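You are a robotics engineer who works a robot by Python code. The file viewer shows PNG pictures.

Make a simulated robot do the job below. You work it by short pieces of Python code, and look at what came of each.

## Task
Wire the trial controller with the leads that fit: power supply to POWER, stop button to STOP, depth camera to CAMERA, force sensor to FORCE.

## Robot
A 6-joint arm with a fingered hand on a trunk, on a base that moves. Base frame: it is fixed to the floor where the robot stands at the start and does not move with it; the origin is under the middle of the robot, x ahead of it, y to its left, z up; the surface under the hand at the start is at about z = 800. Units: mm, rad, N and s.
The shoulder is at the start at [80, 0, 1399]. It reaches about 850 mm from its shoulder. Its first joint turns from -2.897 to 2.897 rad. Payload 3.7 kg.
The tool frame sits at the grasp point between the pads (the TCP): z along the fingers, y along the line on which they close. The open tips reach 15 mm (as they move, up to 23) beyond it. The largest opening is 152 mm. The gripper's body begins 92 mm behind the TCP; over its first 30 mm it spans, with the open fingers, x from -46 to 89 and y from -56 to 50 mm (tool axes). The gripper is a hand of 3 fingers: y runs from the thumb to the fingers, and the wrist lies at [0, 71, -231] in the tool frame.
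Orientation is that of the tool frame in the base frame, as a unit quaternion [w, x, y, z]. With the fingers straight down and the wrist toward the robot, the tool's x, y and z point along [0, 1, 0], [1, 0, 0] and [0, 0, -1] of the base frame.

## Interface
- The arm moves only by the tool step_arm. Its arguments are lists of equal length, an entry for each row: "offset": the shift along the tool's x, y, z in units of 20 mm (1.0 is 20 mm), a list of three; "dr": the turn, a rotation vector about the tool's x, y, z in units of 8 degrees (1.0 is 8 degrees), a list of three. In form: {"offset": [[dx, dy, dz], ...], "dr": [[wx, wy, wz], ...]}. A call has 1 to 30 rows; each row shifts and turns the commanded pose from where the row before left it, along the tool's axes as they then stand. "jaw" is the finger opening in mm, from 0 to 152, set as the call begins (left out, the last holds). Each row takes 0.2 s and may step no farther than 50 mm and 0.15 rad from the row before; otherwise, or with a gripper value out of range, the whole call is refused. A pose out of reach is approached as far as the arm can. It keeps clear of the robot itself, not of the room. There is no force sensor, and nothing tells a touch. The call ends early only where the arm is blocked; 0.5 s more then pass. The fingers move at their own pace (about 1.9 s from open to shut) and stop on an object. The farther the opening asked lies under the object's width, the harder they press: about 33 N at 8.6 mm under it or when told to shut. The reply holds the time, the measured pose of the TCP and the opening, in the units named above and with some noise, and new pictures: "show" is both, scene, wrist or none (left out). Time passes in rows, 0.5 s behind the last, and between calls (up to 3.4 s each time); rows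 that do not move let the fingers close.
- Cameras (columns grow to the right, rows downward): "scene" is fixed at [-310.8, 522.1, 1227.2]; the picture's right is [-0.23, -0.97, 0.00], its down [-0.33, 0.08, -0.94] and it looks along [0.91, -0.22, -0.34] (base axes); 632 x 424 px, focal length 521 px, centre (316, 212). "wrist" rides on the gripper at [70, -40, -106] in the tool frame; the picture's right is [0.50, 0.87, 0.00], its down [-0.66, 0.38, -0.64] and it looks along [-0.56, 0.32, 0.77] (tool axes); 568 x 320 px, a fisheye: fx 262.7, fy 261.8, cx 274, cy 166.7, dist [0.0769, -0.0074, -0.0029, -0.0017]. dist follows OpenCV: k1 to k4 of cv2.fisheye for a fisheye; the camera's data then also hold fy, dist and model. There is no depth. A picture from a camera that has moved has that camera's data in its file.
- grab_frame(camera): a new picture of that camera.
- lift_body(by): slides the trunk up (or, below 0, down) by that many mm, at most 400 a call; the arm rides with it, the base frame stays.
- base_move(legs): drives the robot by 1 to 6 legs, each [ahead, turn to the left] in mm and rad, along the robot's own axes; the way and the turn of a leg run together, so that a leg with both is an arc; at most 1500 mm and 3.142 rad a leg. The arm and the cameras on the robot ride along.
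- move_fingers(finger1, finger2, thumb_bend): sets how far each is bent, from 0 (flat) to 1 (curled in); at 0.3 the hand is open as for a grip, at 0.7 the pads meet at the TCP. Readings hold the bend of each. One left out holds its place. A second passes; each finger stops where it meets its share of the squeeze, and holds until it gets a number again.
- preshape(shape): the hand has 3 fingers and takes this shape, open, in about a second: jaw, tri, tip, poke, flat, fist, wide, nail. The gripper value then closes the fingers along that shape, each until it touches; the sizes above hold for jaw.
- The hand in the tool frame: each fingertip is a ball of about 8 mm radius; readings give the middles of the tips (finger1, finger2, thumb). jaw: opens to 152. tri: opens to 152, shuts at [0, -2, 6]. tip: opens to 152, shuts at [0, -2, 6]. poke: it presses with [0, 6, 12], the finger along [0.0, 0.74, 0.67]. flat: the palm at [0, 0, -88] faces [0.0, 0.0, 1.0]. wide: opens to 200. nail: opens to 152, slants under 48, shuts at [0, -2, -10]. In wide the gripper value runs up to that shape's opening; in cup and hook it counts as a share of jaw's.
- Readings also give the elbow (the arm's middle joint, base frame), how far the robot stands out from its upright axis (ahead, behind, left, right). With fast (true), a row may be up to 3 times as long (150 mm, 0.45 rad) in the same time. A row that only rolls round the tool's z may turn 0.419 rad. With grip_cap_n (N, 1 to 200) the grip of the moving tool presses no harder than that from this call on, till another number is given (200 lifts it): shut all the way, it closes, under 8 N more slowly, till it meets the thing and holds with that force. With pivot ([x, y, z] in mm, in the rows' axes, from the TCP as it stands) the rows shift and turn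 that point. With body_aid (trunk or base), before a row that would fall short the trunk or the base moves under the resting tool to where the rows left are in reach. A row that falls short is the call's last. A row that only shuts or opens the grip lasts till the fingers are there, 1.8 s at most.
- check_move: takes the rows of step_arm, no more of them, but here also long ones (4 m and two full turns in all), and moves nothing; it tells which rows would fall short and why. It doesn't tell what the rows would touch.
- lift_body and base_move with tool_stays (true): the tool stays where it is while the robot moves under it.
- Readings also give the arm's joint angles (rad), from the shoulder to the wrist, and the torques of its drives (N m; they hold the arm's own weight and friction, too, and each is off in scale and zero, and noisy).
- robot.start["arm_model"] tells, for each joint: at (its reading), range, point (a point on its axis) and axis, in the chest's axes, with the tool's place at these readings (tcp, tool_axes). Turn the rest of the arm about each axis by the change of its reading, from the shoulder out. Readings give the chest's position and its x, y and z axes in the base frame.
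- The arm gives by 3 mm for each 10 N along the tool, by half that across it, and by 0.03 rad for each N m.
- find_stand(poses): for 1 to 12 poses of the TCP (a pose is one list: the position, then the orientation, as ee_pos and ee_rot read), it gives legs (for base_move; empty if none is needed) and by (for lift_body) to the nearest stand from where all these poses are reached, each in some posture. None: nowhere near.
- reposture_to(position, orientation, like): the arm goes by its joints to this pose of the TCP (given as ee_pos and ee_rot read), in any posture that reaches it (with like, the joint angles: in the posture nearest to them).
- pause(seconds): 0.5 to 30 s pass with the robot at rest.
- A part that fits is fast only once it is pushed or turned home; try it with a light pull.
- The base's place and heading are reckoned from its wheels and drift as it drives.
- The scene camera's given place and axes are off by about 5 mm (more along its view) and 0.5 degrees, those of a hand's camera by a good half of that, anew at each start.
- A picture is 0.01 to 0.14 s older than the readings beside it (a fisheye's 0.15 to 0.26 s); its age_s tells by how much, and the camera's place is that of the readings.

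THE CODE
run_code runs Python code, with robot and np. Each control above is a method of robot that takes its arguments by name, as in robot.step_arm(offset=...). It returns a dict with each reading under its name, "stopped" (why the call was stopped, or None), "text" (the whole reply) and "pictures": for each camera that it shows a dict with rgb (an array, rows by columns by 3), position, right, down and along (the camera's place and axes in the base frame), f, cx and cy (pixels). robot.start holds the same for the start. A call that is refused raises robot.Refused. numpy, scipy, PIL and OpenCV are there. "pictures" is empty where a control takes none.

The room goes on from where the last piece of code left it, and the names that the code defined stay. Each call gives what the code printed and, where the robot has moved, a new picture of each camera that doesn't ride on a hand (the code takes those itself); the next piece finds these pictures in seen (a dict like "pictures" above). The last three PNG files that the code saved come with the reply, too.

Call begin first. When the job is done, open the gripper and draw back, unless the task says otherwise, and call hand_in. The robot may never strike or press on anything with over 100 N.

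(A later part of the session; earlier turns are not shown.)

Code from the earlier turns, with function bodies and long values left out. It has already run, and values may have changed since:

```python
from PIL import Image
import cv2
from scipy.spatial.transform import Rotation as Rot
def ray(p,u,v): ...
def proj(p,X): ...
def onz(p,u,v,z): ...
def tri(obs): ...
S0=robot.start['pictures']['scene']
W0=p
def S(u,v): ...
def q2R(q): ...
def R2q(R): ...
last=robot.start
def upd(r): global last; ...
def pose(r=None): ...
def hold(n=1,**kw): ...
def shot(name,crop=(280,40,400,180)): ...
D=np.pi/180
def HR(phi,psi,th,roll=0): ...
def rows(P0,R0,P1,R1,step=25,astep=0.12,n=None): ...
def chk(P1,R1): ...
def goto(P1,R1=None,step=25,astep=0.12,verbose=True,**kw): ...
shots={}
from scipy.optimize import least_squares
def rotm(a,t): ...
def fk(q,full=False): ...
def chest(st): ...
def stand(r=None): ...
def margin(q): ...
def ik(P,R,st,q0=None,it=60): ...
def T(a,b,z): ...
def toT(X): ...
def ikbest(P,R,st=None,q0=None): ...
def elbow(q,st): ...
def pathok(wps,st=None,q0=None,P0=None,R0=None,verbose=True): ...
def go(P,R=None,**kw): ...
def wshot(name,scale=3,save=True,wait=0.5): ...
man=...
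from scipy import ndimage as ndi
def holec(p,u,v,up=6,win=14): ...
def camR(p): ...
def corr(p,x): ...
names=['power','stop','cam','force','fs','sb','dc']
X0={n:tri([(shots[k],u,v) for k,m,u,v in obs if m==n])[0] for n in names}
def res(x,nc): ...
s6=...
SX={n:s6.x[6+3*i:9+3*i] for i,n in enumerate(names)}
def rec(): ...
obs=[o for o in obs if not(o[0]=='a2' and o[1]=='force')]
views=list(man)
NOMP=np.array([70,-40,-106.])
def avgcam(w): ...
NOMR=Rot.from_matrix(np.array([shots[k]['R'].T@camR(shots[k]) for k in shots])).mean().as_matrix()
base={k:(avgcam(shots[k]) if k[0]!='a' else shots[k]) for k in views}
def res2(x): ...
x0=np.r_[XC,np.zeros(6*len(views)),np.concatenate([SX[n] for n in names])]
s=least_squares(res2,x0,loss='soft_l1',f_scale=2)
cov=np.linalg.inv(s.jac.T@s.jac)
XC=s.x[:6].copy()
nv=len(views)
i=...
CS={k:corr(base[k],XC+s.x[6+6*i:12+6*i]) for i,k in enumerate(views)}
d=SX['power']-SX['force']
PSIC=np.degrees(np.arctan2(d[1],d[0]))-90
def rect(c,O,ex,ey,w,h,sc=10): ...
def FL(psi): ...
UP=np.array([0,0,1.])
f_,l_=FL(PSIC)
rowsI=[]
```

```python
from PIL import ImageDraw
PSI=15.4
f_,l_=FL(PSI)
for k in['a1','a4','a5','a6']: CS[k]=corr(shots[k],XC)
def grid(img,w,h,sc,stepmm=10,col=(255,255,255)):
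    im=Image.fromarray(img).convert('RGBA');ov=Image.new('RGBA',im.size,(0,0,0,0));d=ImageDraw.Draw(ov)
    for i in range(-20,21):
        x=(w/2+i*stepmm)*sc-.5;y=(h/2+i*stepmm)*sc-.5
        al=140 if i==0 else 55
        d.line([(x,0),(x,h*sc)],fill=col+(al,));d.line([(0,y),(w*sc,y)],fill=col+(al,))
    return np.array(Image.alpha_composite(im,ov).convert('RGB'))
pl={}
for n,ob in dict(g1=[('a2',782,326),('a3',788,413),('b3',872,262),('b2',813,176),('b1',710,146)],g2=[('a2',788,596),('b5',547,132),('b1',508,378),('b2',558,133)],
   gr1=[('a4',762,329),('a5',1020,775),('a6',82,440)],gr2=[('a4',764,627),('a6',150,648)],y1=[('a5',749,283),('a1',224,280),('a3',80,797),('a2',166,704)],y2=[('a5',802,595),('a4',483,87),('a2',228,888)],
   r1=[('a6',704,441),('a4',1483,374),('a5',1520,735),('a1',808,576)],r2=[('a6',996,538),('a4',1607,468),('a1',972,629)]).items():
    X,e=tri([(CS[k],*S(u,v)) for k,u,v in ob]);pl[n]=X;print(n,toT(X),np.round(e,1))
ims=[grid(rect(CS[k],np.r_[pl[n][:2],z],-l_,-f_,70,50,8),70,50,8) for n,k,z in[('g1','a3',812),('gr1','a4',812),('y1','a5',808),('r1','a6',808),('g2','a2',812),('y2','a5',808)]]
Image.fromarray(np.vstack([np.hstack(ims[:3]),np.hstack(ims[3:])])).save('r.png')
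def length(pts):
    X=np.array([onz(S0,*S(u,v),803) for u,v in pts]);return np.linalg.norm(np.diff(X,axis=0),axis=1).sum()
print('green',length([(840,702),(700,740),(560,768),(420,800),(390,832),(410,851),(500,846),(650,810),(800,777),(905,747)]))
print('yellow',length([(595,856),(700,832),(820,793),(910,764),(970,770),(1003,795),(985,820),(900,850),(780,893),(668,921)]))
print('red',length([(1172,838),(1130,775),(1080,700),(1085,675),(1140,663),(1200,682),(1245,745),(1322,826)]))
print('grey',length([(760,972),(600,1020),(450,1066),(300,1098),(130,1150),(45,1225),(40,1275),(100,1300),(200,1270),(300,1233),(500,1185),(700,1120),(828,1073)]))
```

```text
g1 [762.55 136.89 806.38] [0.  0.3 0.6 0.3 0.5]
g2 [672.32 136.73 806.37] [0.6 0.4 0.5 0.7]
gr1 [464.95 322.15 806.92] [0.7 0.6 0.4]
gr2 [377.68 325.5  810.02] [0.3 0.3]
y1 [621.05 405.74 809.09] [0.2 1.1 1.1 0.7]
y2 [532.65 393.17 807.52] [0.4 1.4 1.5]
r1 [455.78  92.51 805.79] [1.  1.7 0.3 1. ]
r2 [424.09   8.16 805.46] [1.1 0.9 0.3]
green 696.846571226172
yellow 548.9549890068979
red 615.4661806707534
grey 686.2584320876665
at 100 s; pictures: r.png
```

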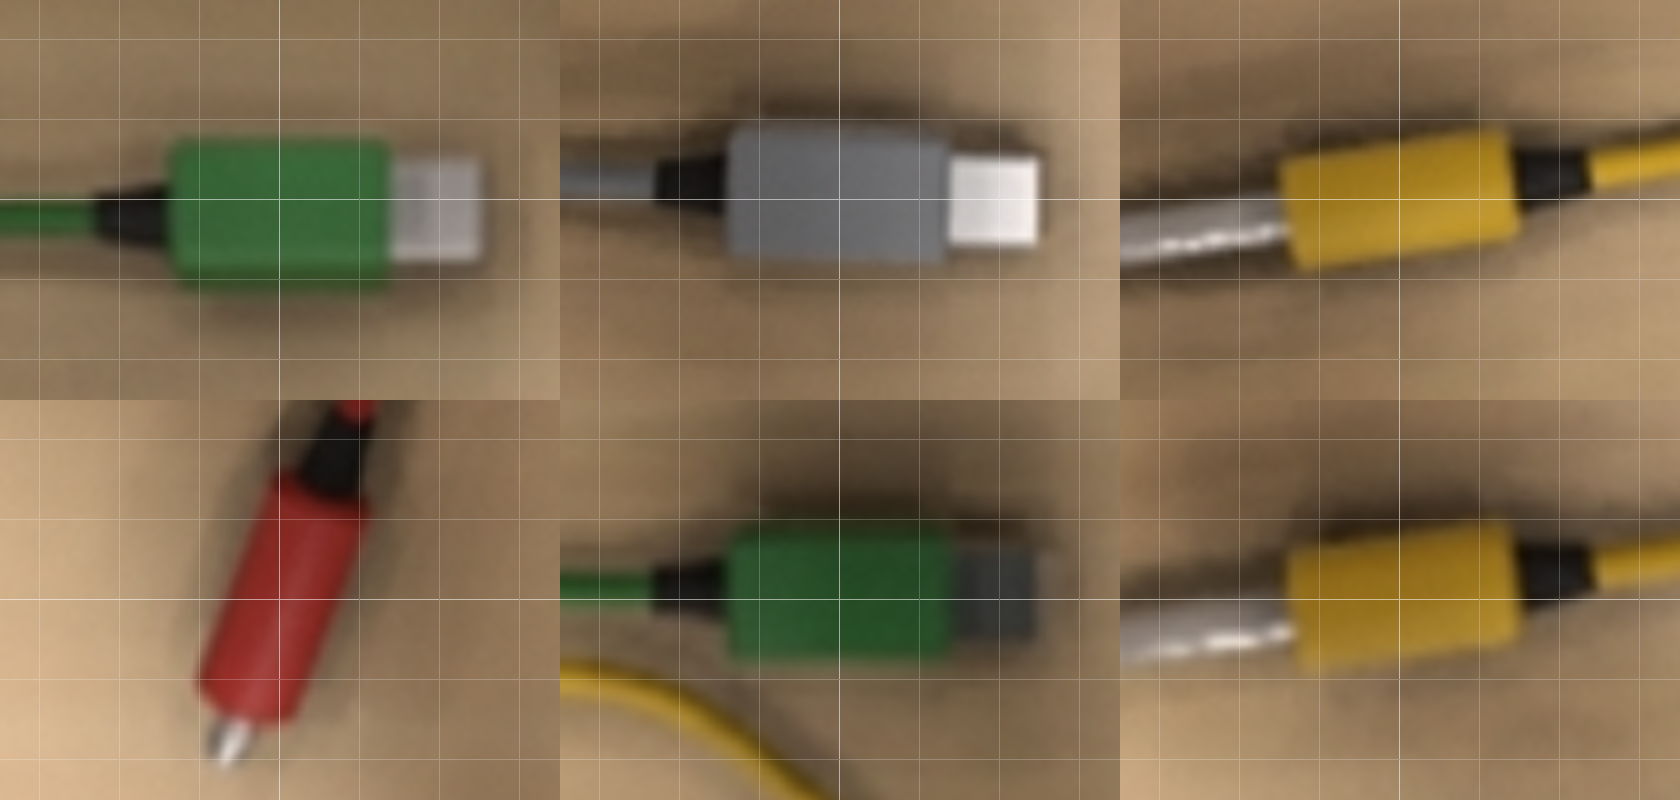

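```python
CS['w0']=corr(shots['w0'],XC)
for z in(150,250,300,350):
    print(z,[np.round(np.linalg.norm(onz(CS[k],*S(u,v),z)[:2])) for k,u,v in[('a1',700,765),('a1',725,818),('a1',770,858),('a1',1062,762),('a1',1035,820),('a1',975,862),('a4',872,715),('a4',915,768),('a4',955,792),('w0',178,148),('w0',230,203),('w0',298,238)]])
for k,u,v in[('a4',600,707),('a4',1000,702),('a4',100,674),('a6',600,738),('a6',1100,736),('a6',1600,668),('a1',600,762),('a1',1595,690)]: print(k,toT(onz(CS[k],*S(u,v),801)))
for z in(200,300,400): print(z,toT(onz(S0,*S(1375,1012),z)),toT(onz(S0,*S(1720,1270),z)))
print(toT(onz(S0,*S(1378,532),801)),toT(onz(S0,*S(1890,697),801)))
go(T(600,50,1000),HR(200,15,42))
r=upd(robot.lift_body(by=150,tool_stays=True));print(r['chest position'],r['stopped'])
pathok([(T(520,-100,1000),HR(210,0,35)),(T(350,-330,950),HR(210,-45,30))])
```

```text
150 [np.float64(295.0), np.float64(318.0), np.float64(337.0), np.float64(309.0), np.float64(341.0), np.float64(348.0), np.float64(294.0), np.float64(319.0), np.float64(336.0), np.float64(351.0), np.float64(339.0), np.float64(323.0)]
250 [np.float64(260.0), np.float64(261.0), np.float64(261.0), np.float64(256.0), np.float64(266.0), np.float64(260.0), np.float64(265.0), np.float64(262.0), np.float64(261.0), np.float64(258.0), np.float64(256.0), np.float64(260.0)]
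300 [np.float64(249.0), np.float64(238.0), np.float64(227.0), np.float64(234.0), np.float64(232.0), np.float64(217.0), np.float64(259.0), np.float64(240.0), np.float64(229.0), np.float64(211.0), np.float64(217.0), np.float64(233.0)]
350 [np.float64(242.0), np.float64(219.0), np.float64(196.0), np.float64(217.0), np.float64(201.0), np.float64(175.0), np.float64(258.0), np.float64(226.0), np.float64(205.0), np.float64(166.0), np.float64(181.0), np.float64(211.0)]
a4 [341.18 382.8  801.  ]
a4 [341.4  249.93 801.  ]
a4 [340.04 613.93 801.  ]
a6 [339.75 140.47 801.  ]
a6 [336.27 -41.55 801.  ]
a6 [ 339.16 -312.67  801.  ]
a1 [338.68 213.81 801.  ]
a1 [ 339.09 -498.68  801.  ]
200 [ 967.7  -604.55  200.  ] [ 502.16 -584.73  200.  ]
300 [ 857.82 -488.65  300.  ] [ 437.6  -470.77  300.  ]
400 [ 747.94 -372.76  400.  ] [ 373.04 -356.8   400.  ]
[ 936.68 -505.37  801.  ] [ 430.7  -522.45  801.  ]
at [564.7 207.8 998.6] err [-0.48  0.26 -1.4 ] aerr [-0.07  0.22 -0.11] q [-0.648, 0.497, 0.0, 2.002, -0.96, -1.674, -1.806]
[0.4, 0.2, 1398.5] None
  q [-0.34  0.08  0.    2.04 -0.88 -1.4  -1.73] worst 0.0 margin 0.53 jump 0.04 elbow [ 140.  -16. 1061.] min 1061
  q [ 0.27  0.02  0.    1.97 -0.95 -1.5  -1.58] worst 0.0 margin 0.48 jump 0.04 elbow [ 114.  -43. 1058.] min 1057
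at 105 s; pictures: scene
```

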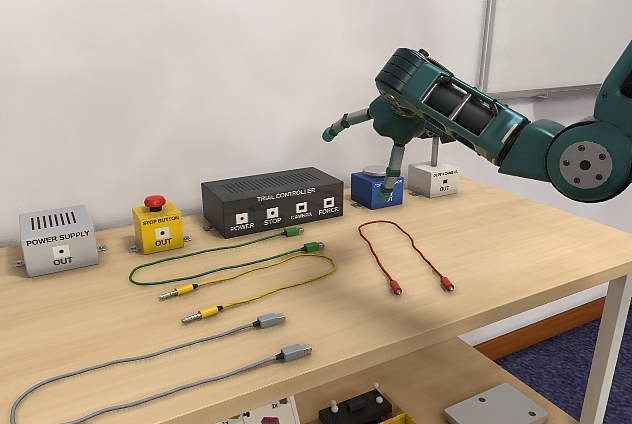

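```python
go(T(520,-100,1000),HR(210,0,35));print(last['stands out']);wshot('c0')
go(T(450,-250,1000),HR(270,-20,30));print(last['stands out'])
pathok([(T(330,-350,1000),HR(330,-60,10))])
```

```text
at [ 527.1   39.9 1001.2] err [-0.79 -1.78  1.2 ] aerr [ 0.21  0.12 -0.05] q [-0.339, 0.08, 0.0, 2.042, -0.878, -1.398, -1.733]
[579.0, 268.0, 304.0, 304.0]
  q [ 0.23 -0.04  0.    2.17 -0.15 -0.91 -3.  ] worst 1.8 margin 0.0 jump 0.12 elbow [  95.  -31. 1056.] min 1056
Traceback (most recent call last):
  File "code24", line 3, in <module>
    go(T(450,-250,1000),HR(270,-20,30));print(last['stands out'])
    ~~^^^^^^^^^^^^^^^^^^^^^^^^^^^^^^^^^
  File "code12", line 21, in go
    pathok([(P,R)]); raise RuntimeError('not ok')
                     ^^^^^^^^^^^^^^^^^^^^^^^^^^^^
RuntimeError: not ok
at 107 s; pictures: scene, c0.png
```

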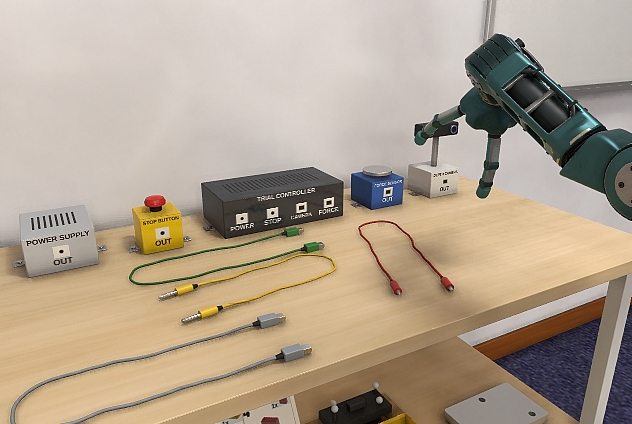

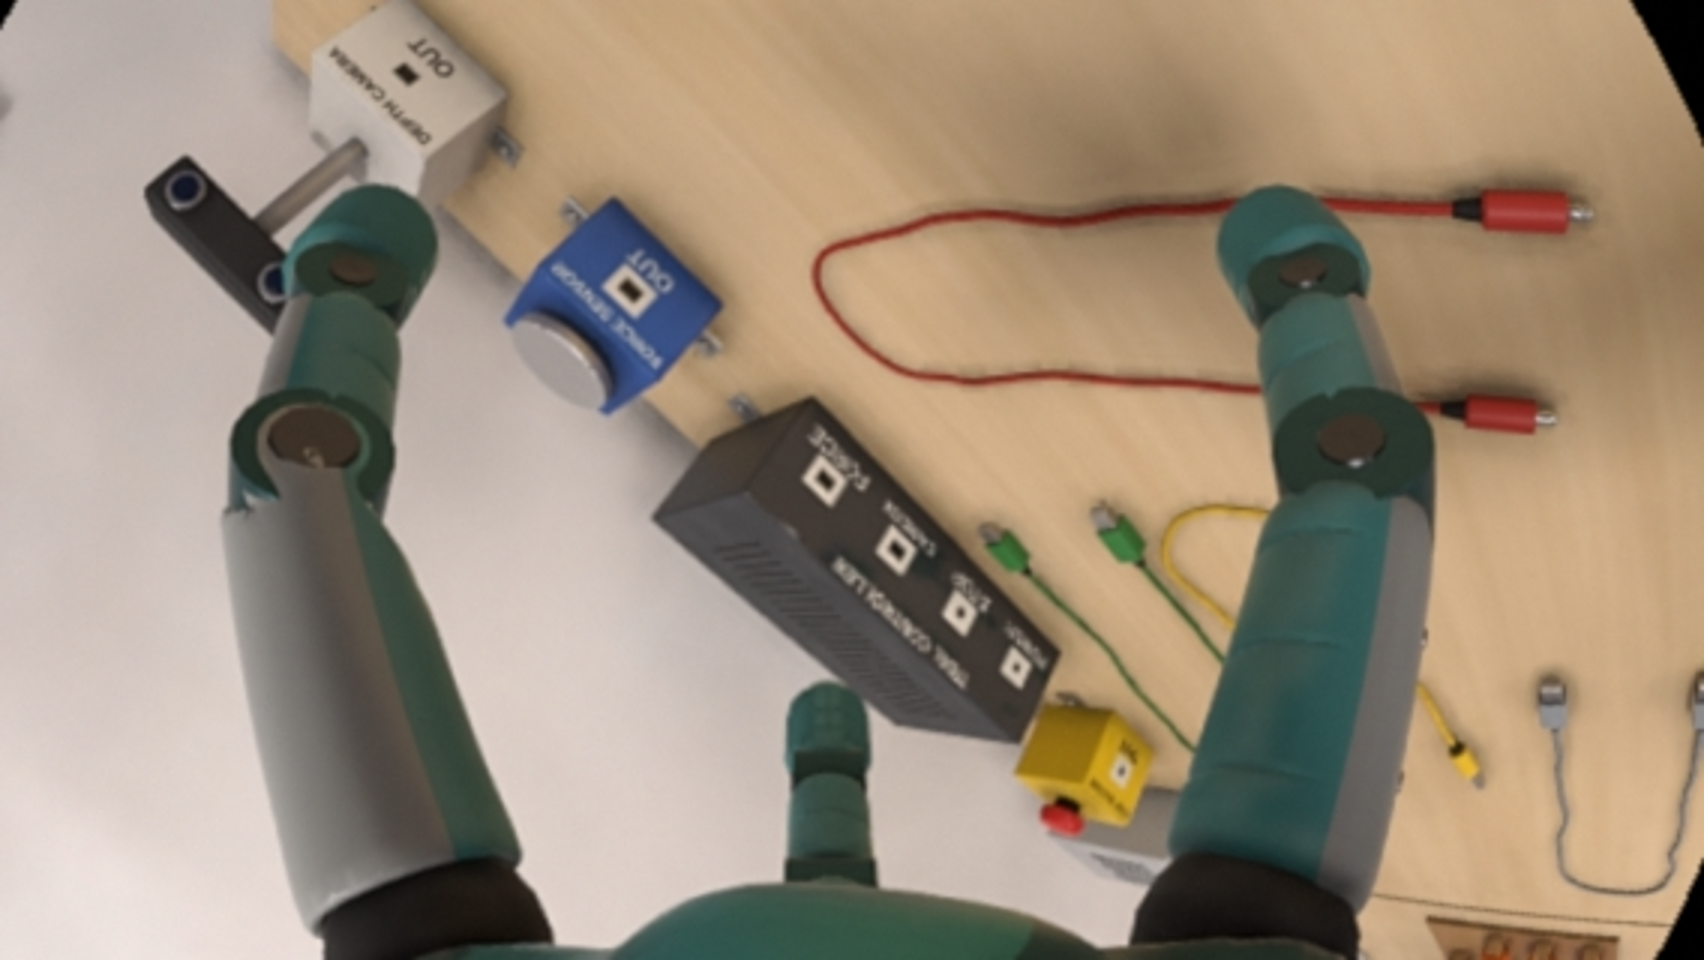

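```python
CS['c0']=corr(avgcam(shots['c0']),XC)
W=[(T(560,0,1000),HR(150,15,42)),(T(600,50,980),HR(90,15,52)),(T(580,80,1000),HR(30,15,45)),(T(560,100,1020),HR(-30,15,35))]
w,m,q=pathok(W)
if w<1:
    for P,R in W: go(P,R)
    print(last['stands out'],last['elbow'])
    r=upd(robot.base_move(legs=[[0,(PSI+85)*D],[180,0],[0,-85*D]],tool_stays=True)); print(r['text'])
```

```text
q [-0.5   0.28  0.    1.88 -0.69 -1.9  -0.9 ] worst 0.0 margin 0.11 jump 0.07 elbow [ 201.    8. 1080.] min 1062
  q [-0.45  0.33  0.    1.73 -0.04 -1.85  0.18] worst 0.0 margin 0.04 jump 0.07 elbow [ 218.    5. 1087.] min 1062
  q [-0.38  0.27  0.    1.85  0.54 -1.66  1.11] worst 0.0 margin 0.04 jump 0.07 elbow [ 202.   -7. 1079.] min 1062
  q [-0.46  0.17  0.    2.01  0.46 -1.16  2.13] worst 0.0 margin 0.04 jump 0.07 elbow [ 168.   -4. 1068.] min 1062
at [539.9 149.2 998.9] err [ 0.01  0.49 -1.1 ] aerr [ 0.09  0.27 -0.19] q [-0.496, 0.279, 0.0, 1.871, -0.688, -1.897, -0.901]
at [564.  208.4 979.6] err [-1.18  0.86 -0.4 ] aerr [-0.01 -0.14  0.27] q [-0.454, 0.326, 0.0, 1.726, -0.042, -1.845, 0.171]
at [539.9 230.7 999.7] err [ 1.97 -0.45 -0.3 ] aerr [-0.09  0.01 -0.12] q [-0.377, 0.278, 0.0, 1.848, 0.546, -1.658, 1.101]
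at [ 512.4  243.8 1020.7] err [-0.94 -1.32  0.7 ] aerr [0.2  0.07 0.13] q [-0.456, 0.166, 0.0, 2.011, 0.468, -1.155, 2.131]
[583.0, 268.0, 338.0, 304.0] [159.2, 40.1, 1067.6]
clock: 146.7
ee_pos: [518.5, 235.6, 1019.5]
ee_rot: [-0.111, 0.945, -0.134, 0.277]
finger_gap: 151.6
shape: jaw
bend: [0.3, 0.3, 0.3]
fingertips: [[72.0, 41.0, 6.6], [-73.2, 41.4, 6.0], [0.1, -85.0, 6.0]]
joint angles: [0.456, 0.195, 0.0, 1.972, 0.93, -1.485, 1.721]
joint torques: [-0.95, 11.48, 1.77, 7.3, 0.54, 0.47, -0.04]
elbow: [143.5, 179.7, 1073.2]
trunk travel left (down, up): [-760.0, 80.0]
robot x, y, heading: [-29.4, 176.6, 0.265]
stands out: [599.0, 268.0, 304.0, 304.0]
chest position: [-31.5, 181.8, 1400.0]
chest axes: [[0.9649, 0.2628, 0.0], [-0.2628, 0.9649, 0.0], [0.0, 0.0, 1.0]]
at 147 s; pictures: scene
```

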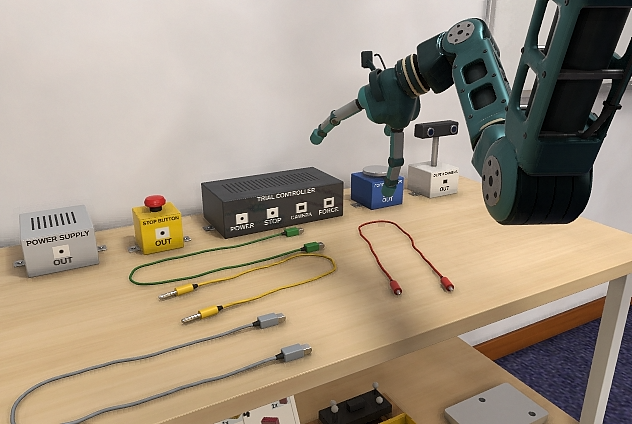

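```python
r=upd(robot.base_move(legs=[[25,0]])); print(r['stopped'],toT(r['chest position']),r['robot x, y, heading'],stand()[2]/D)
r=upd(robot.lift_body(by=-170,tool_stays=True));print(r['chest position'],r['stopped'],toT(r['elbow']))
go(T(720,130,925),HR(-30,PSI,48)); w=wshot('d1',wait=1)
def cam(w): return corr(avgcam(w),XC)
c=cam(w)
for n in names:
    uv=proj(c,SX[n]); h=holec(w,*uv) if 0<uv[0]<568 and 0<uv[1]<320 else None; print(n,uv,h and np.array(h))
```

```text
None [  52.3   182.36 1399.3 ] [-5.6, 182.3, 0.272] 15.248083490116382
[-6.7, 187.6, 1230.4] None [312.95  88.16 959.  ]
at [659.7 316.7 922.1] err [ 0.07  0.17 -2.9 ] aerr [-0.43  0.11 -0.15] q [0.269, 0.449, 0.0, 1.703, 0.922, -1.211, 1.642]
power [169.32  81.74] None
stop [241.88  78.51] None
cam [317.97  78.79] None
force [388.6   82.54] [392.59  79.43]
fs [508.83  97.3 ] [510.56  95.72]
sb [42.7  96.45] None
dc [578.5  112.59] None
at 154 s; pictures: scene, d1.png
```

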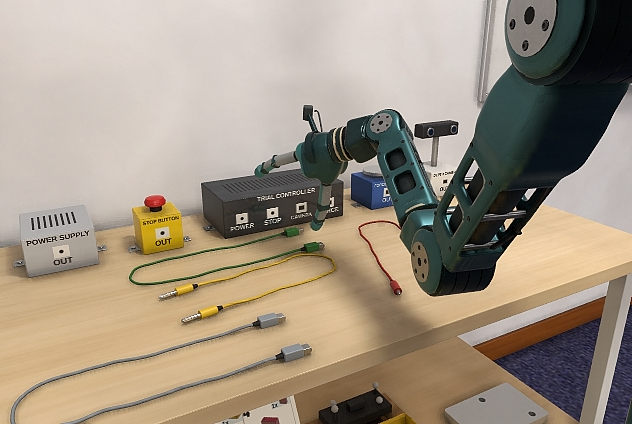

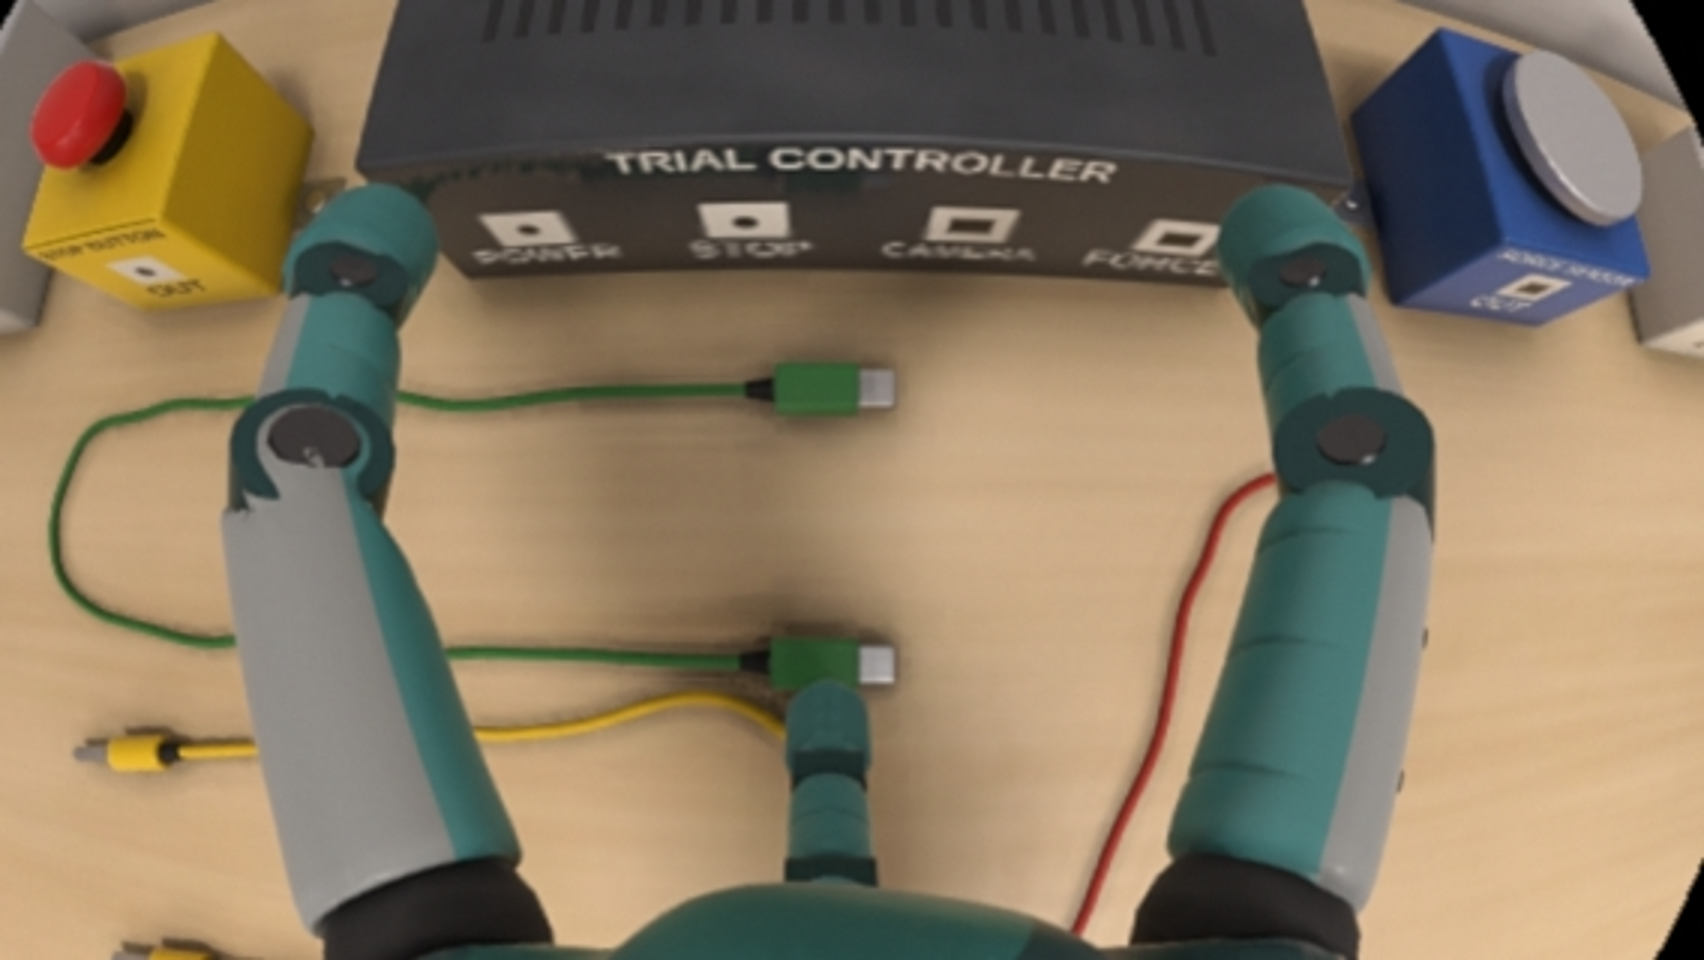

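```python
ST={n:toT(SX[n]) for n in names}; PLT={n:toT(X) for n,X in pl.items()}
print(ST)
OFF=np.zeros(3)
def T(a,b=None,z=None):
    if b is None: a,b,z=a
    return np.array([a*np.cos(PSI*D)-b*np.sin(PSI*D),a*np.sin(PSI*D)+b*np.cos(PSI*D),z])+OFF
def toT(X):
    X=np.asarray(X,float)-OFF
    return np.array([X[0]*np.cos(PSI*D)+X[1]*np.sin(PSI*D),-X[0]*np.sin(PSI*D)+X[1]*np.cos(PSI*D),X[2]])
def HT(phi,psi,th,roll=0): return HR(phi,psi+PSI,th,roll)
def localize(ob,apply=True,piv=(807,100,0)):
    # ob: list of (shotname,socket,u,v)
    global PSI,OFF
    ks=sorted(set(o[0] for o in ob)); P0=T(*piv)
    def tr(x,X): return Rot.from_euler('z',x[2]*D).apply(X-P0)+P0+np.array([x[0],x[1],0])
    def r_(x):
        cs={k:corr(cam(shots[k]),x[3+6*i:9+6*i]) for i,k in enumerate(ks)}
        r=[(proj(cs[k],tr(x,T(ST[n])))-[u,v])/(0.15 if n in('power','stop','cam','force') else 0.5) for k,n,u,v in ob]
        dv=x[3:].reshape(-1,6)
        return np.r_[np.ravel(r),x[:2]/20,x[2]/1.5,(dv[:,:3]/0.6).ravel(),(dv[:,3:]/0.1).ravel()]
    s=least_squares(r_,np.zeros(3+6*len(ks)),loss='soft_l1',f_scale=2)
    print('drift',s.x[:3],'view',s.x[3:],'res',s.fun[:2*len(ob)])
    if apply:
        O=tr(s.x,T(0,0,0)); PSI+=s.x[2]; OFF=O
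    return s
ob=[('d1',n,*holec(w,*S(u,v))) for n,(u,v) in dict(power=(527,229),stop=(745,222),cam=(972,226),force=(1178,239),sb=(146,272),fs=(1533,288)).items()]
localize(ob);print(PSI,OFF)
c=cam(w);print(toT(onz(c,*S(815,662),812)),toT(onz(c,*S(816,387),812)))
g2=T(672.3,141,809)
for z in[1230,1180,1130]:
    st=stand()[:3]+(z,)
    q,e=ik(g2+[0,0,10],HT(-30,-90,32),st,[0,0.8,0,1.0,1.3,-1.5,0]);print(z,q,e,toT(elbow(q,st)))
    q,e=ik(T(780,24,845),HT(-30,0,32),st);print(z,q,e,toT(elbow(q,st)))
```

```text
{'power': array([807.36, 229.35, 838.85]), 'stop': array([807.37, 159.28, 838.87]), 'cam': array([807.42,  89.18, 838.85]), 'force': array([807.4 ,  19.05, 838.81]), 'fs': array([ 807.29, -146.27,  838.79]), 'sb': array([807.3 , 394.43, 838.9 ]), 'dc': array([ 806.1 , -325.08,  838.85])}
drift [ 6.34 -3.76 -0.49] view [ 0.   -0.1  -1.03  0.05 -0.02  0.  ] res [-0.43 -0.11  0.35  0.25 -0.18 -0.33  0.32  0.02 -0.38  0.06  0.    0.24]
14.909010221843495 [3.71 2.69 0.  ]
[672.72 136.65 812.  ] [761.01 136.9  812.  ]
1230 [-0.17  0.53  0.    1.18  2.17  0.96  0.62] 60.31980915711626 [317.63 217.16 953.78]
1230 [ 0.41  0.92  0.    0.67  1.01 -1.17  1.28] 0.006396832023724181 [ 386.76   66.16 1051.77]
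1180 [-0.17  0.48  0.    1.39  2.2   0.96  0.5 ] 78.44425142649722 [304.15 214.75 894.2 ]
1180 [ 0.41  0.92  0.    0.87  0.95 -1.27  1.46] 0.023435772992839714 [ 385.99   66.5  1000.38]
1130 [-0.17  0.47  0.    1.53  2.2   0.96  0.4 ] 95.05124623570804 [299.76 214.82 841.39]
1130 [ 0.41  0.95  0.    0.98  0.92 -1.36  1.58] 0.005168378683522236 [391.74  64.03 960.99]
at 154 s; pictures: none, as the robot has not moved
```

```python
for z in[1230,1280,1180]:
    st=stand()[:3]+(z,)
    q0,e=ik(*pose(),st)
    print(z);pathok([(T(680,140,930),HT(-30,-45,32)),(T(672,150,900),HT(-30,-90,32)),(T(672,150,819),HT(-30,-90,32))],st=st,q0=q0)
```

```text
1230
  q [-0.05  0.52  0.    1.82 -0.14 -1.27  2.71] worst 0.0 margin 0.3 jump 0.09 elbow [316. 193. 951.] min 933
  q [-0.15  0.63  0.    1.62 -0.6  -1.44  3.  ] worst 92.0 margin 0.0 jump 0.09 elbow [343. 218. 974.] min 933
  q [-0.09  0.51  0.    1.53 -0.45 -1.23  3.  ] worst 112.9 margin 0.0 jump 0.09 elbow [315. 200. 950.] min 933
1280
  q [-0.05  0.44  0.    1.74 -0.15 -1.12  2.73] worst 0.0 margin 0.27 jump 0.1 elbow [294. 191. 986.] min 973
  q [-0.12  0.55  0.    1.57 -0.51 -1.32  3.  ] worst 105.5 margin 0.0 jump 0.1 elbow [ 325.  207. 1008.] min 973
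  q [-0.04  0.46  0.    1.44 -0.35 -1.06  3.  ] worst 123.0 margin 0.0 jump 0.1 elbow [301. 190. 990.] min 973
1180
  q [-0.05  0.61  0.    1.87 -0.14 -1.42  2.69] worst 0.0 margin 0.32 jump 0.08 elbow [342. 194. 921.] min 898
  q [-0.18  0.71  0.    1.64 -0.68 -1.54  3.  ] worst 77.4 margin 0.0 jump 0.08 elbow [362. 229. 944.] min 898
  q [-0.13  0.58  0.    1.59 -0.55 -1.37  3.  ] worst 100.6 margin 0.0 jump 0.08 elbow [332. 211. 914.] min 898
at 154 s; pictures: none, as the robot has not moved
```

```python
def ephi(phi): return np.array([np.cos(phi*D),np.sin(phi*D),0])
def pp(phi,Xt,psi,th,r=18.5,roll=0):
    R=HT(phi,psi,th,roll); return T(Xt)-R@(ephi(phi)*r/2+np.array([0,0,6.])),R
FN={90:('finger1','finger2','thumb_bend'),-30:('thumb_bend','finger1','finger2'),210:('finger2','thumb_bend','finger1')}
def fing(wait=0.5,**kw):
    r=upd(robot.move_fingers(**kw))
    if wait: r=upd(robot.pause(seconds=wait))
    ft=np.array(r['fingertips']); print('bend',r['bend'],'tips',r['fingertips'],'r',np.hypot(ft[:,0],ft[:,1]))
    return r
for z in[1230,1330,1400]:
    st=stand()[:3]+(z,)
    q0,e=ik(*pose(),st)
    print(z);pathok([(T(680,130,930),HT(30,-30,35)),pp(90,(672,140,880),-90,30),pp(90,(672,140,809),-90,30),pp(90,(700,100,860),-45,30),pp(90,(700,30,809),0,30),pp(90,(790,19,839),0,30)],st=st,q0=q0)
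```

```text
1230
  q [ 0.13  0.65  0.    1.7   0.48 -1.88  1.52] worst 0.0 margin 0.13 jump 0.06 elbow [351. 154. 980.] min 941
  q [-0.04  0.95  0.    0.98  0.18 -1.91  1.68] worst 0.0 margin 0.06 jump 0.12 elbow [ 414.  194. 1059.] min 941
  q [-0.04  0.91  0.    0.78  0.18 -1.68  1.63] worst 0.0 margin 0.06 jump 0.12 elbow [ 408.  194. 1049.] min 941
  q [ 0.07  0.89  0.    0.99  0.12 -2.01  0.78] worst 11.5 margin 0.0 jump 0.12 elbow [ 404.  164. 1043.] min 941
  q [ 0.29  0.83  0.    0.94 -0.05 -1.94 -0.3 ] worst 13.3 margin 0.0 jump 0.12 elbow [ 382.  104. 1026.] min 941
  q [ 0.27  1.3   0.    0.04 -0.04 -1.43 -0.25] worst 31.5 margin 0.0 jump 0.39 elbow [ 444.   95. 1172.] min 941
1330
  q [ 0.13  0.51  0.    1.54  0.46 -1.61  1.39] worst 0.0 margin 0.4 jump 0.06 elbow [ 313.  158. 1049.] min 1025
  q [-0.04  0.93  0.    0.64  0.17 -1.56  1.61] worst 0.1 margin 0.34 jump 0.2 elbow [ 411.  194. 1153.] min 1025
  q [-0.03  1.05  0.    0.09  0.2  -1.11  1.52] worst 13.4 margin 0.05 jump 0.27 elbow [ 431.  194. 1191.] min 1025
  q [ 0.07  1.15  0.    0.03  0.12 -1.36  0.7 ] worst 13.4 margin 0.0 jump 0.27 elbow [ 443.  161. 1224.] min 1025
  q [ 0.29  0.96  0.    0.28 -0.05 -1.4  -0.27] worst 13.4 margin 0.0 jump 0.27 elbow [ 405.   97. 1163.] min 1025
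  q [ 0.27  0.96  0.    0.43 -0.05 -1.43 -0.24] worst 56.4 margin 0.0 jump 0.27 elbow [ 408.  105. 1164.] min 1025
1400
  q [ 0.13  0.46  0.    1.35  0.47 -1.4   1.28] worst 0.0 margin 0.61 jump 0.09 elbow [ 299.  160. 1110.] min 1095
  q [-0.03  0.93  0.    0.37  0.18 -1.27  1.55] worst 13.3 margin 0.2 jump 0.41 elbow [ 412.  194. 1225.] min 1095
  q [-0.03  0.79  0.    0.44  0.2  -1.14  1.5 ] worst 41.0 margin 0.2 jump 0.41 elbow [ 384.  191. 1185.] min 1095
  q [ 0.07  0.9   0.    0.35  0.12 -1.36  0.68] worst 41.0 margin 0.2 jump 0.41 elbow [ 406.  162. 1215.] min 1095
  q [ 0.29  0.78  0.    0.44 -0.05 -1.32 -0.26] worst 41.0 margin 0.2 jump 0.41 elbow [ 371.  108. 1181.] min 1095
  q [ 0.26  0.85  0.    0.44 -0.05 -1.27 -0.23] worst 81.9 margin 0.2 jump 0.41 elbow [ 388.  111. 1201.] min 1095
at 154 s; pictures: none, as the robot has not moved
```

```python
def trunk(z):
    d=z-stand()[3]
    if abs(d)>8:
        r=upd(robot.lift_body(by=float(d),tool_stays=True));print('trunk',r['chest position'][2],r['stopped'],'elbow',toT(r['elbow']))
trunk(1275)
go(T(680,130,930),HT(30,-30,35))
fing(thumb_bend=1.0); fing(finger1=0.6,finger2=0.6)
go(*pp(90,(672,140,850),-90,28)); w=wshot('e1')
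def topview(c,Xt,wd=120,ht=90,sc=6,psi=0):
    f,l=FL(PSI+psi); return grid(rect(c,T(Xt),-l,-f,wd,ht,sc),wd,ht,sc)
Image.fromarray(topview(cam(w),(672.3,136.7,812),160,120,7)).save('r.png')
```

```text
trunk 1274.0 None elbow [276.12 136.56 973.3 ]
at [627.8 304.3 929.3] err [ 0.43  1.03 -0.7 ] aerr [ 0.51 -0.08  0.07] q [0.127, 0.578, 0.0, 1.646, 0.476, -1.761, 1.466]
bend [0.3, 0.3, 1.0] tips [[72.0, 41.0, 6.6], [-73.2, 41.4, 6.0], [-0.2, 29.5, -35.8]] r [82.86 84.1  29.5 ]
bend [0.6, 0.6, 1.0] tips [[23.6, 14.1, 6.3], [-24.0, 13.5, 6.4], [-0.1, 30.1, -39.8]] r [27.49 27.54 30.1 ]
at [614.3 320.3 850.1] err [ 0.06 -1.19 -0.86] aerr [-0.04  0.18 -0.38] q [-0.021, 0.906, 0.0, 0.78, 0.211, -1.681, 1.627]
at 162 s; pictures: scene, e1.png, r.png
```

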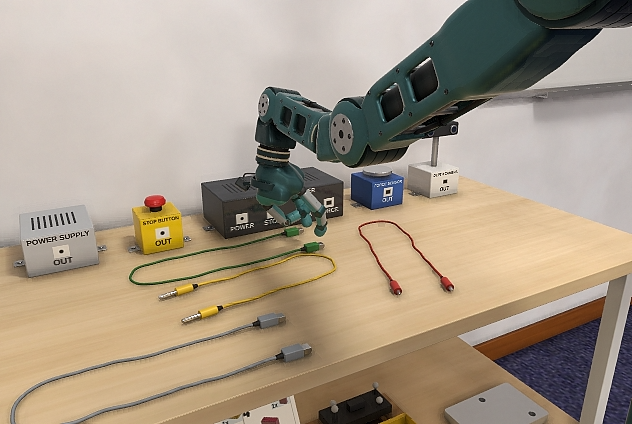

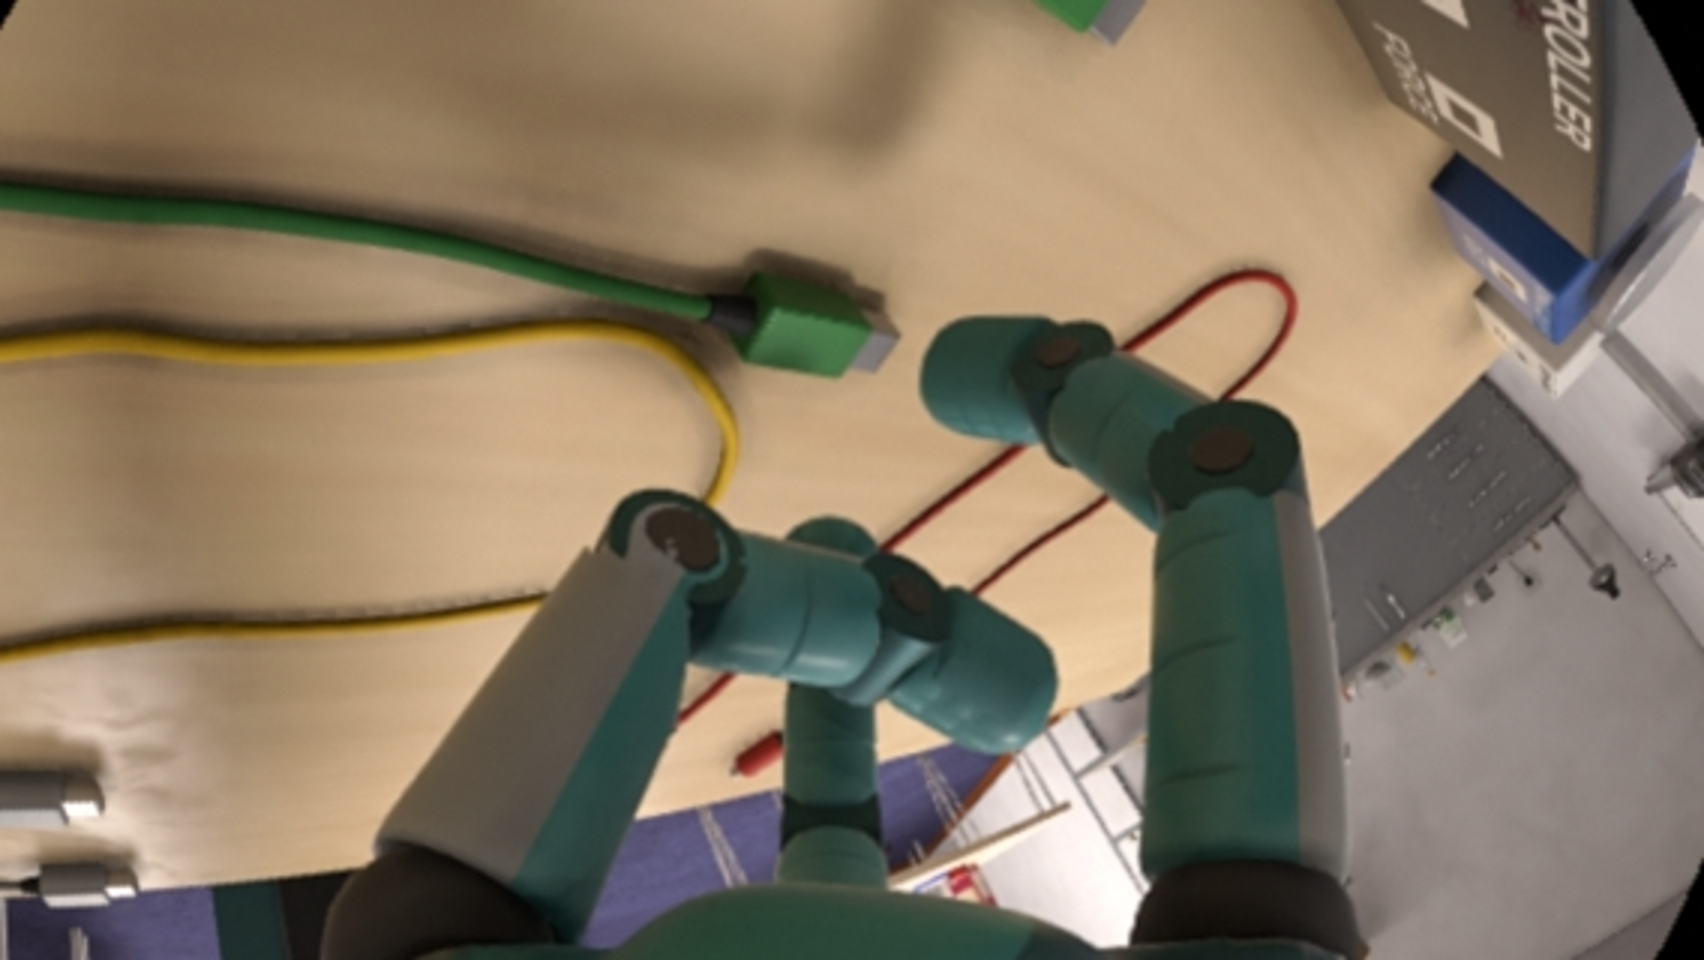

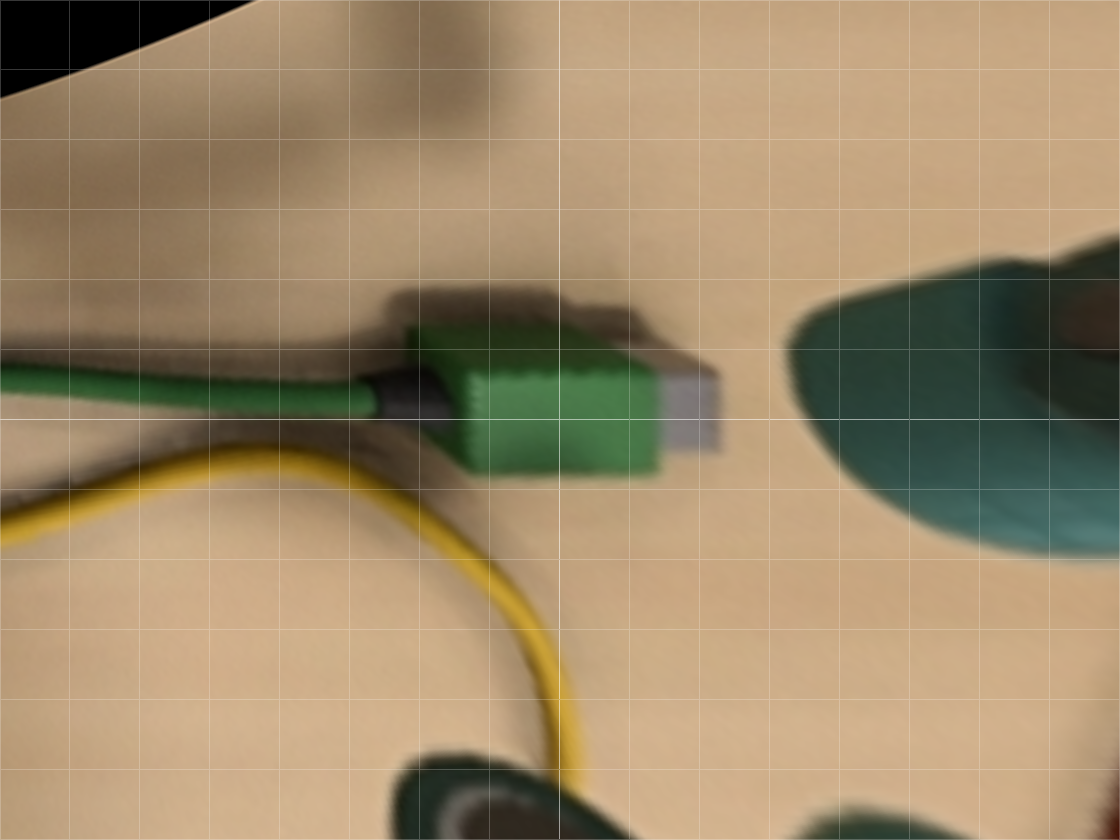

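```python
def pinchpt(phi):
    P,R=pose(); ft=np.array(last['fingertips']); idx={90:(0,1),-30:(2,0),210:(1,2)}[phi]
    return toT(P+R@ft[list(idx)].mean(0))
go(*pp(90,(672.5,139,822),-90,28),step=10)
go(*pp(90,(672.5,139,810.5),-90,28),step=4); upd(robot.pause(seconds=0.5)); print(pinchpt(90),last['joint torques']); wshot('e2')
fing(finger1=0.72,finger2=0.72); print(pinchpt(90),last['joint torques']); wshot('e3')
```

```text
at [613.3 320.4 823.8] err [-1.68 -0.25  0.84] aerr [-0.13  0.   -0.11] q [-0.021, 0.915, 0.0, 0.665, 0.208, -1.573, 1.602]
at [614.2 320.4 811.2] err [-0.78 -0.25 -0.26] aerr [-0.13  0.   -0.11] q [-0.021, 0.951, 0.0, 0.536, 0.209, -1.485, 1.583]
[671.8  134.89 812.25] [-0.52, 21.96, 1.66, 7.04, 0.16, -0.14, -0.02]
bend [0.66, 0.64, 1.0] tips [[11.6, 6.6, 9.3], [-15.4, 9.5, 10.3], [-0.1, 30.1, -39.8]] r [13.35 18.09 30.1 ]
[671.99 138.88 810.35] [-1.76, 17.5, 1.55, 5.22, 0.74, 0.09, -0.16]
at 168 s; pictures: scene, e2.png, e3.png
```

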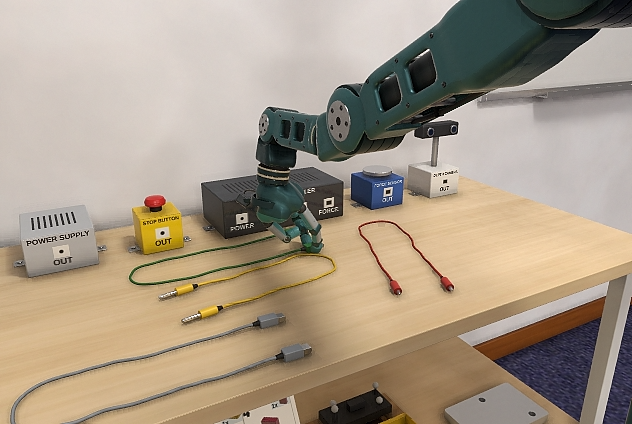

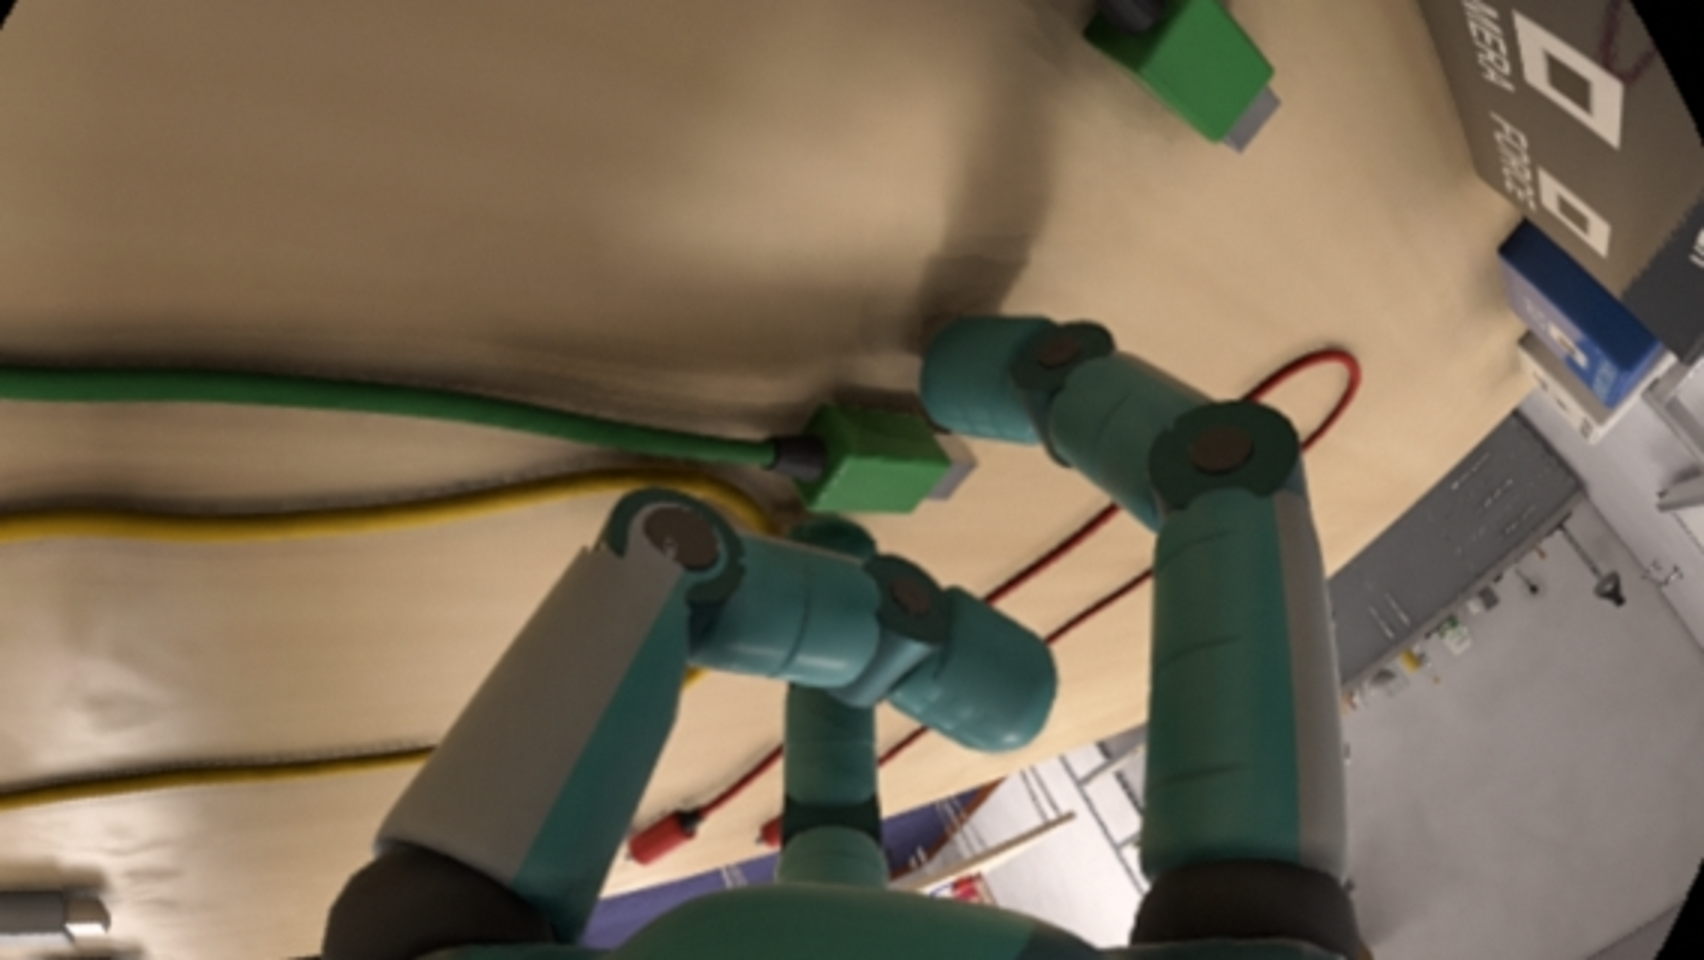

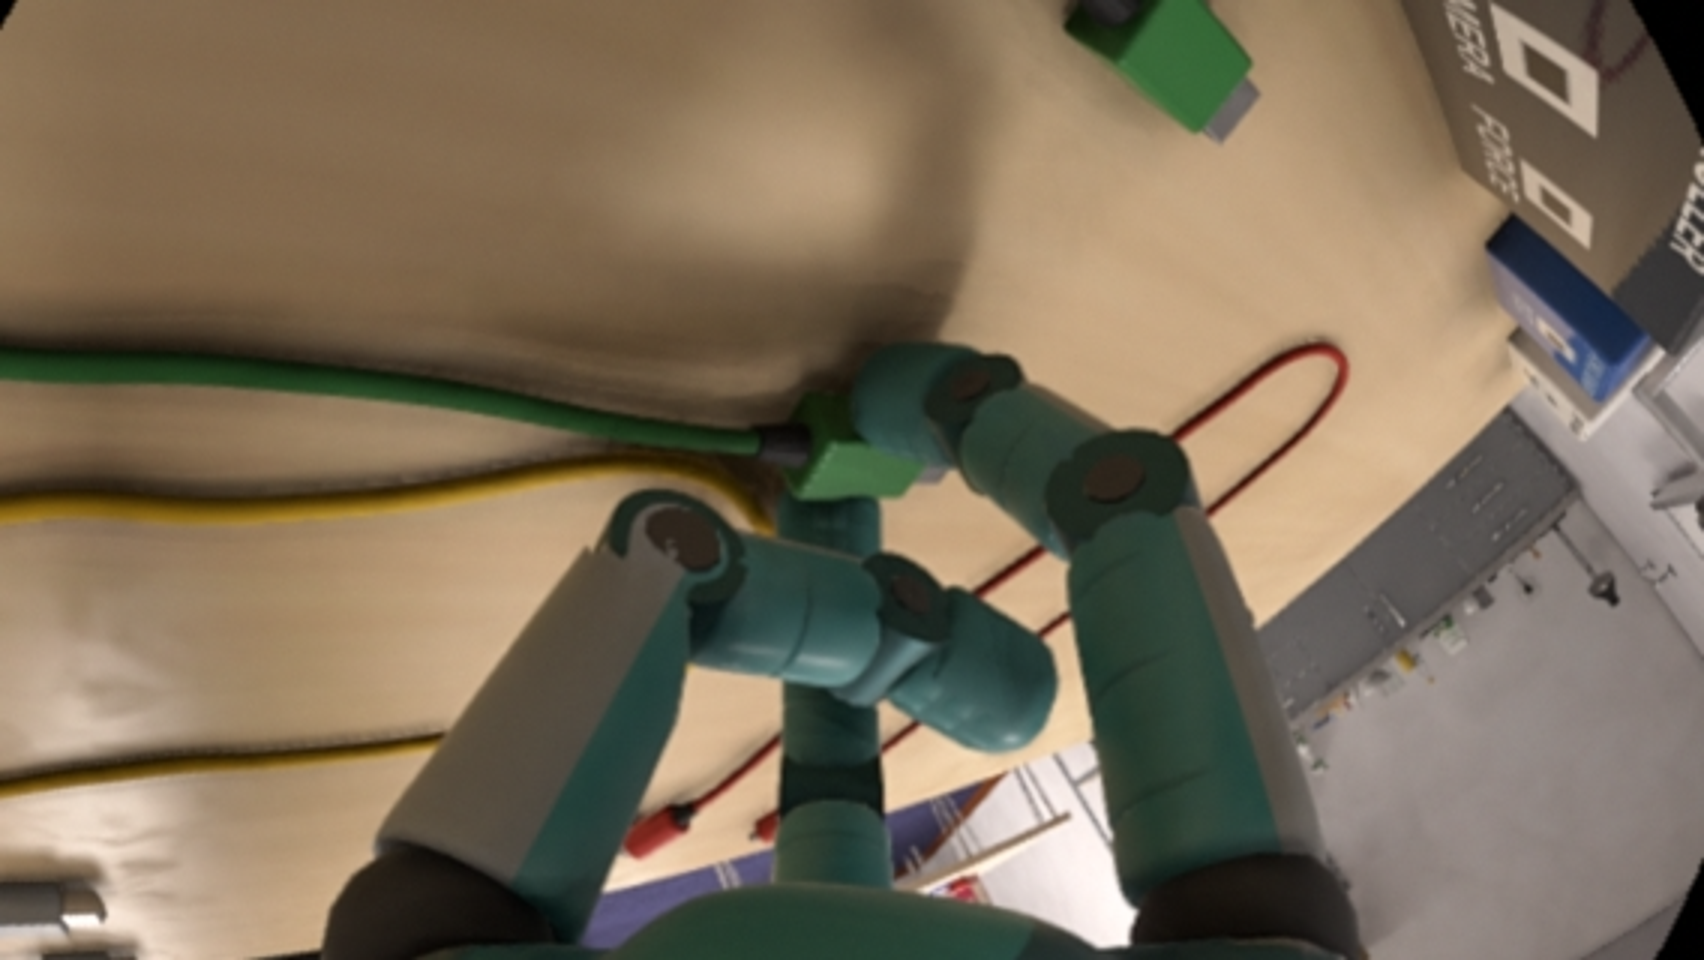

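```python
P,R=pose(); goto(P+[0,0,30],R,step=6); print(last['fingertips'],last['joint torques']); w=wshot('e4')
def crop(w,box,sc=8): return np.array(Image.fromarray(w['rgb']).crop(box).resize(((box[2]-box[0])*sc,(box[3]-box[1])*sc),Image.BICUBIC))
Image.fromarray(np.hstack([crop(shots[k],(230,100,340,190)) for k in('e3','e4')])).save('r.png')
```

```text
at [614.7 321.3 841.1] err [-1.4 -0.3 -4.1] aerr [0.04 0.51 0.11] q [-0.021, 0.92, 0.0, 0.719, 0.211, -1.635, 1.606]
[[11.6, 6.6, 9.3], [-15.4, 9.5, 10.3], [-0.1, 30.1, -39.8]] [-0.8, 21.67, 1.86, 7.51, 0.03, -0.23, 0.07]
at 170 s; pictures: scene, e4.png, r.png
```

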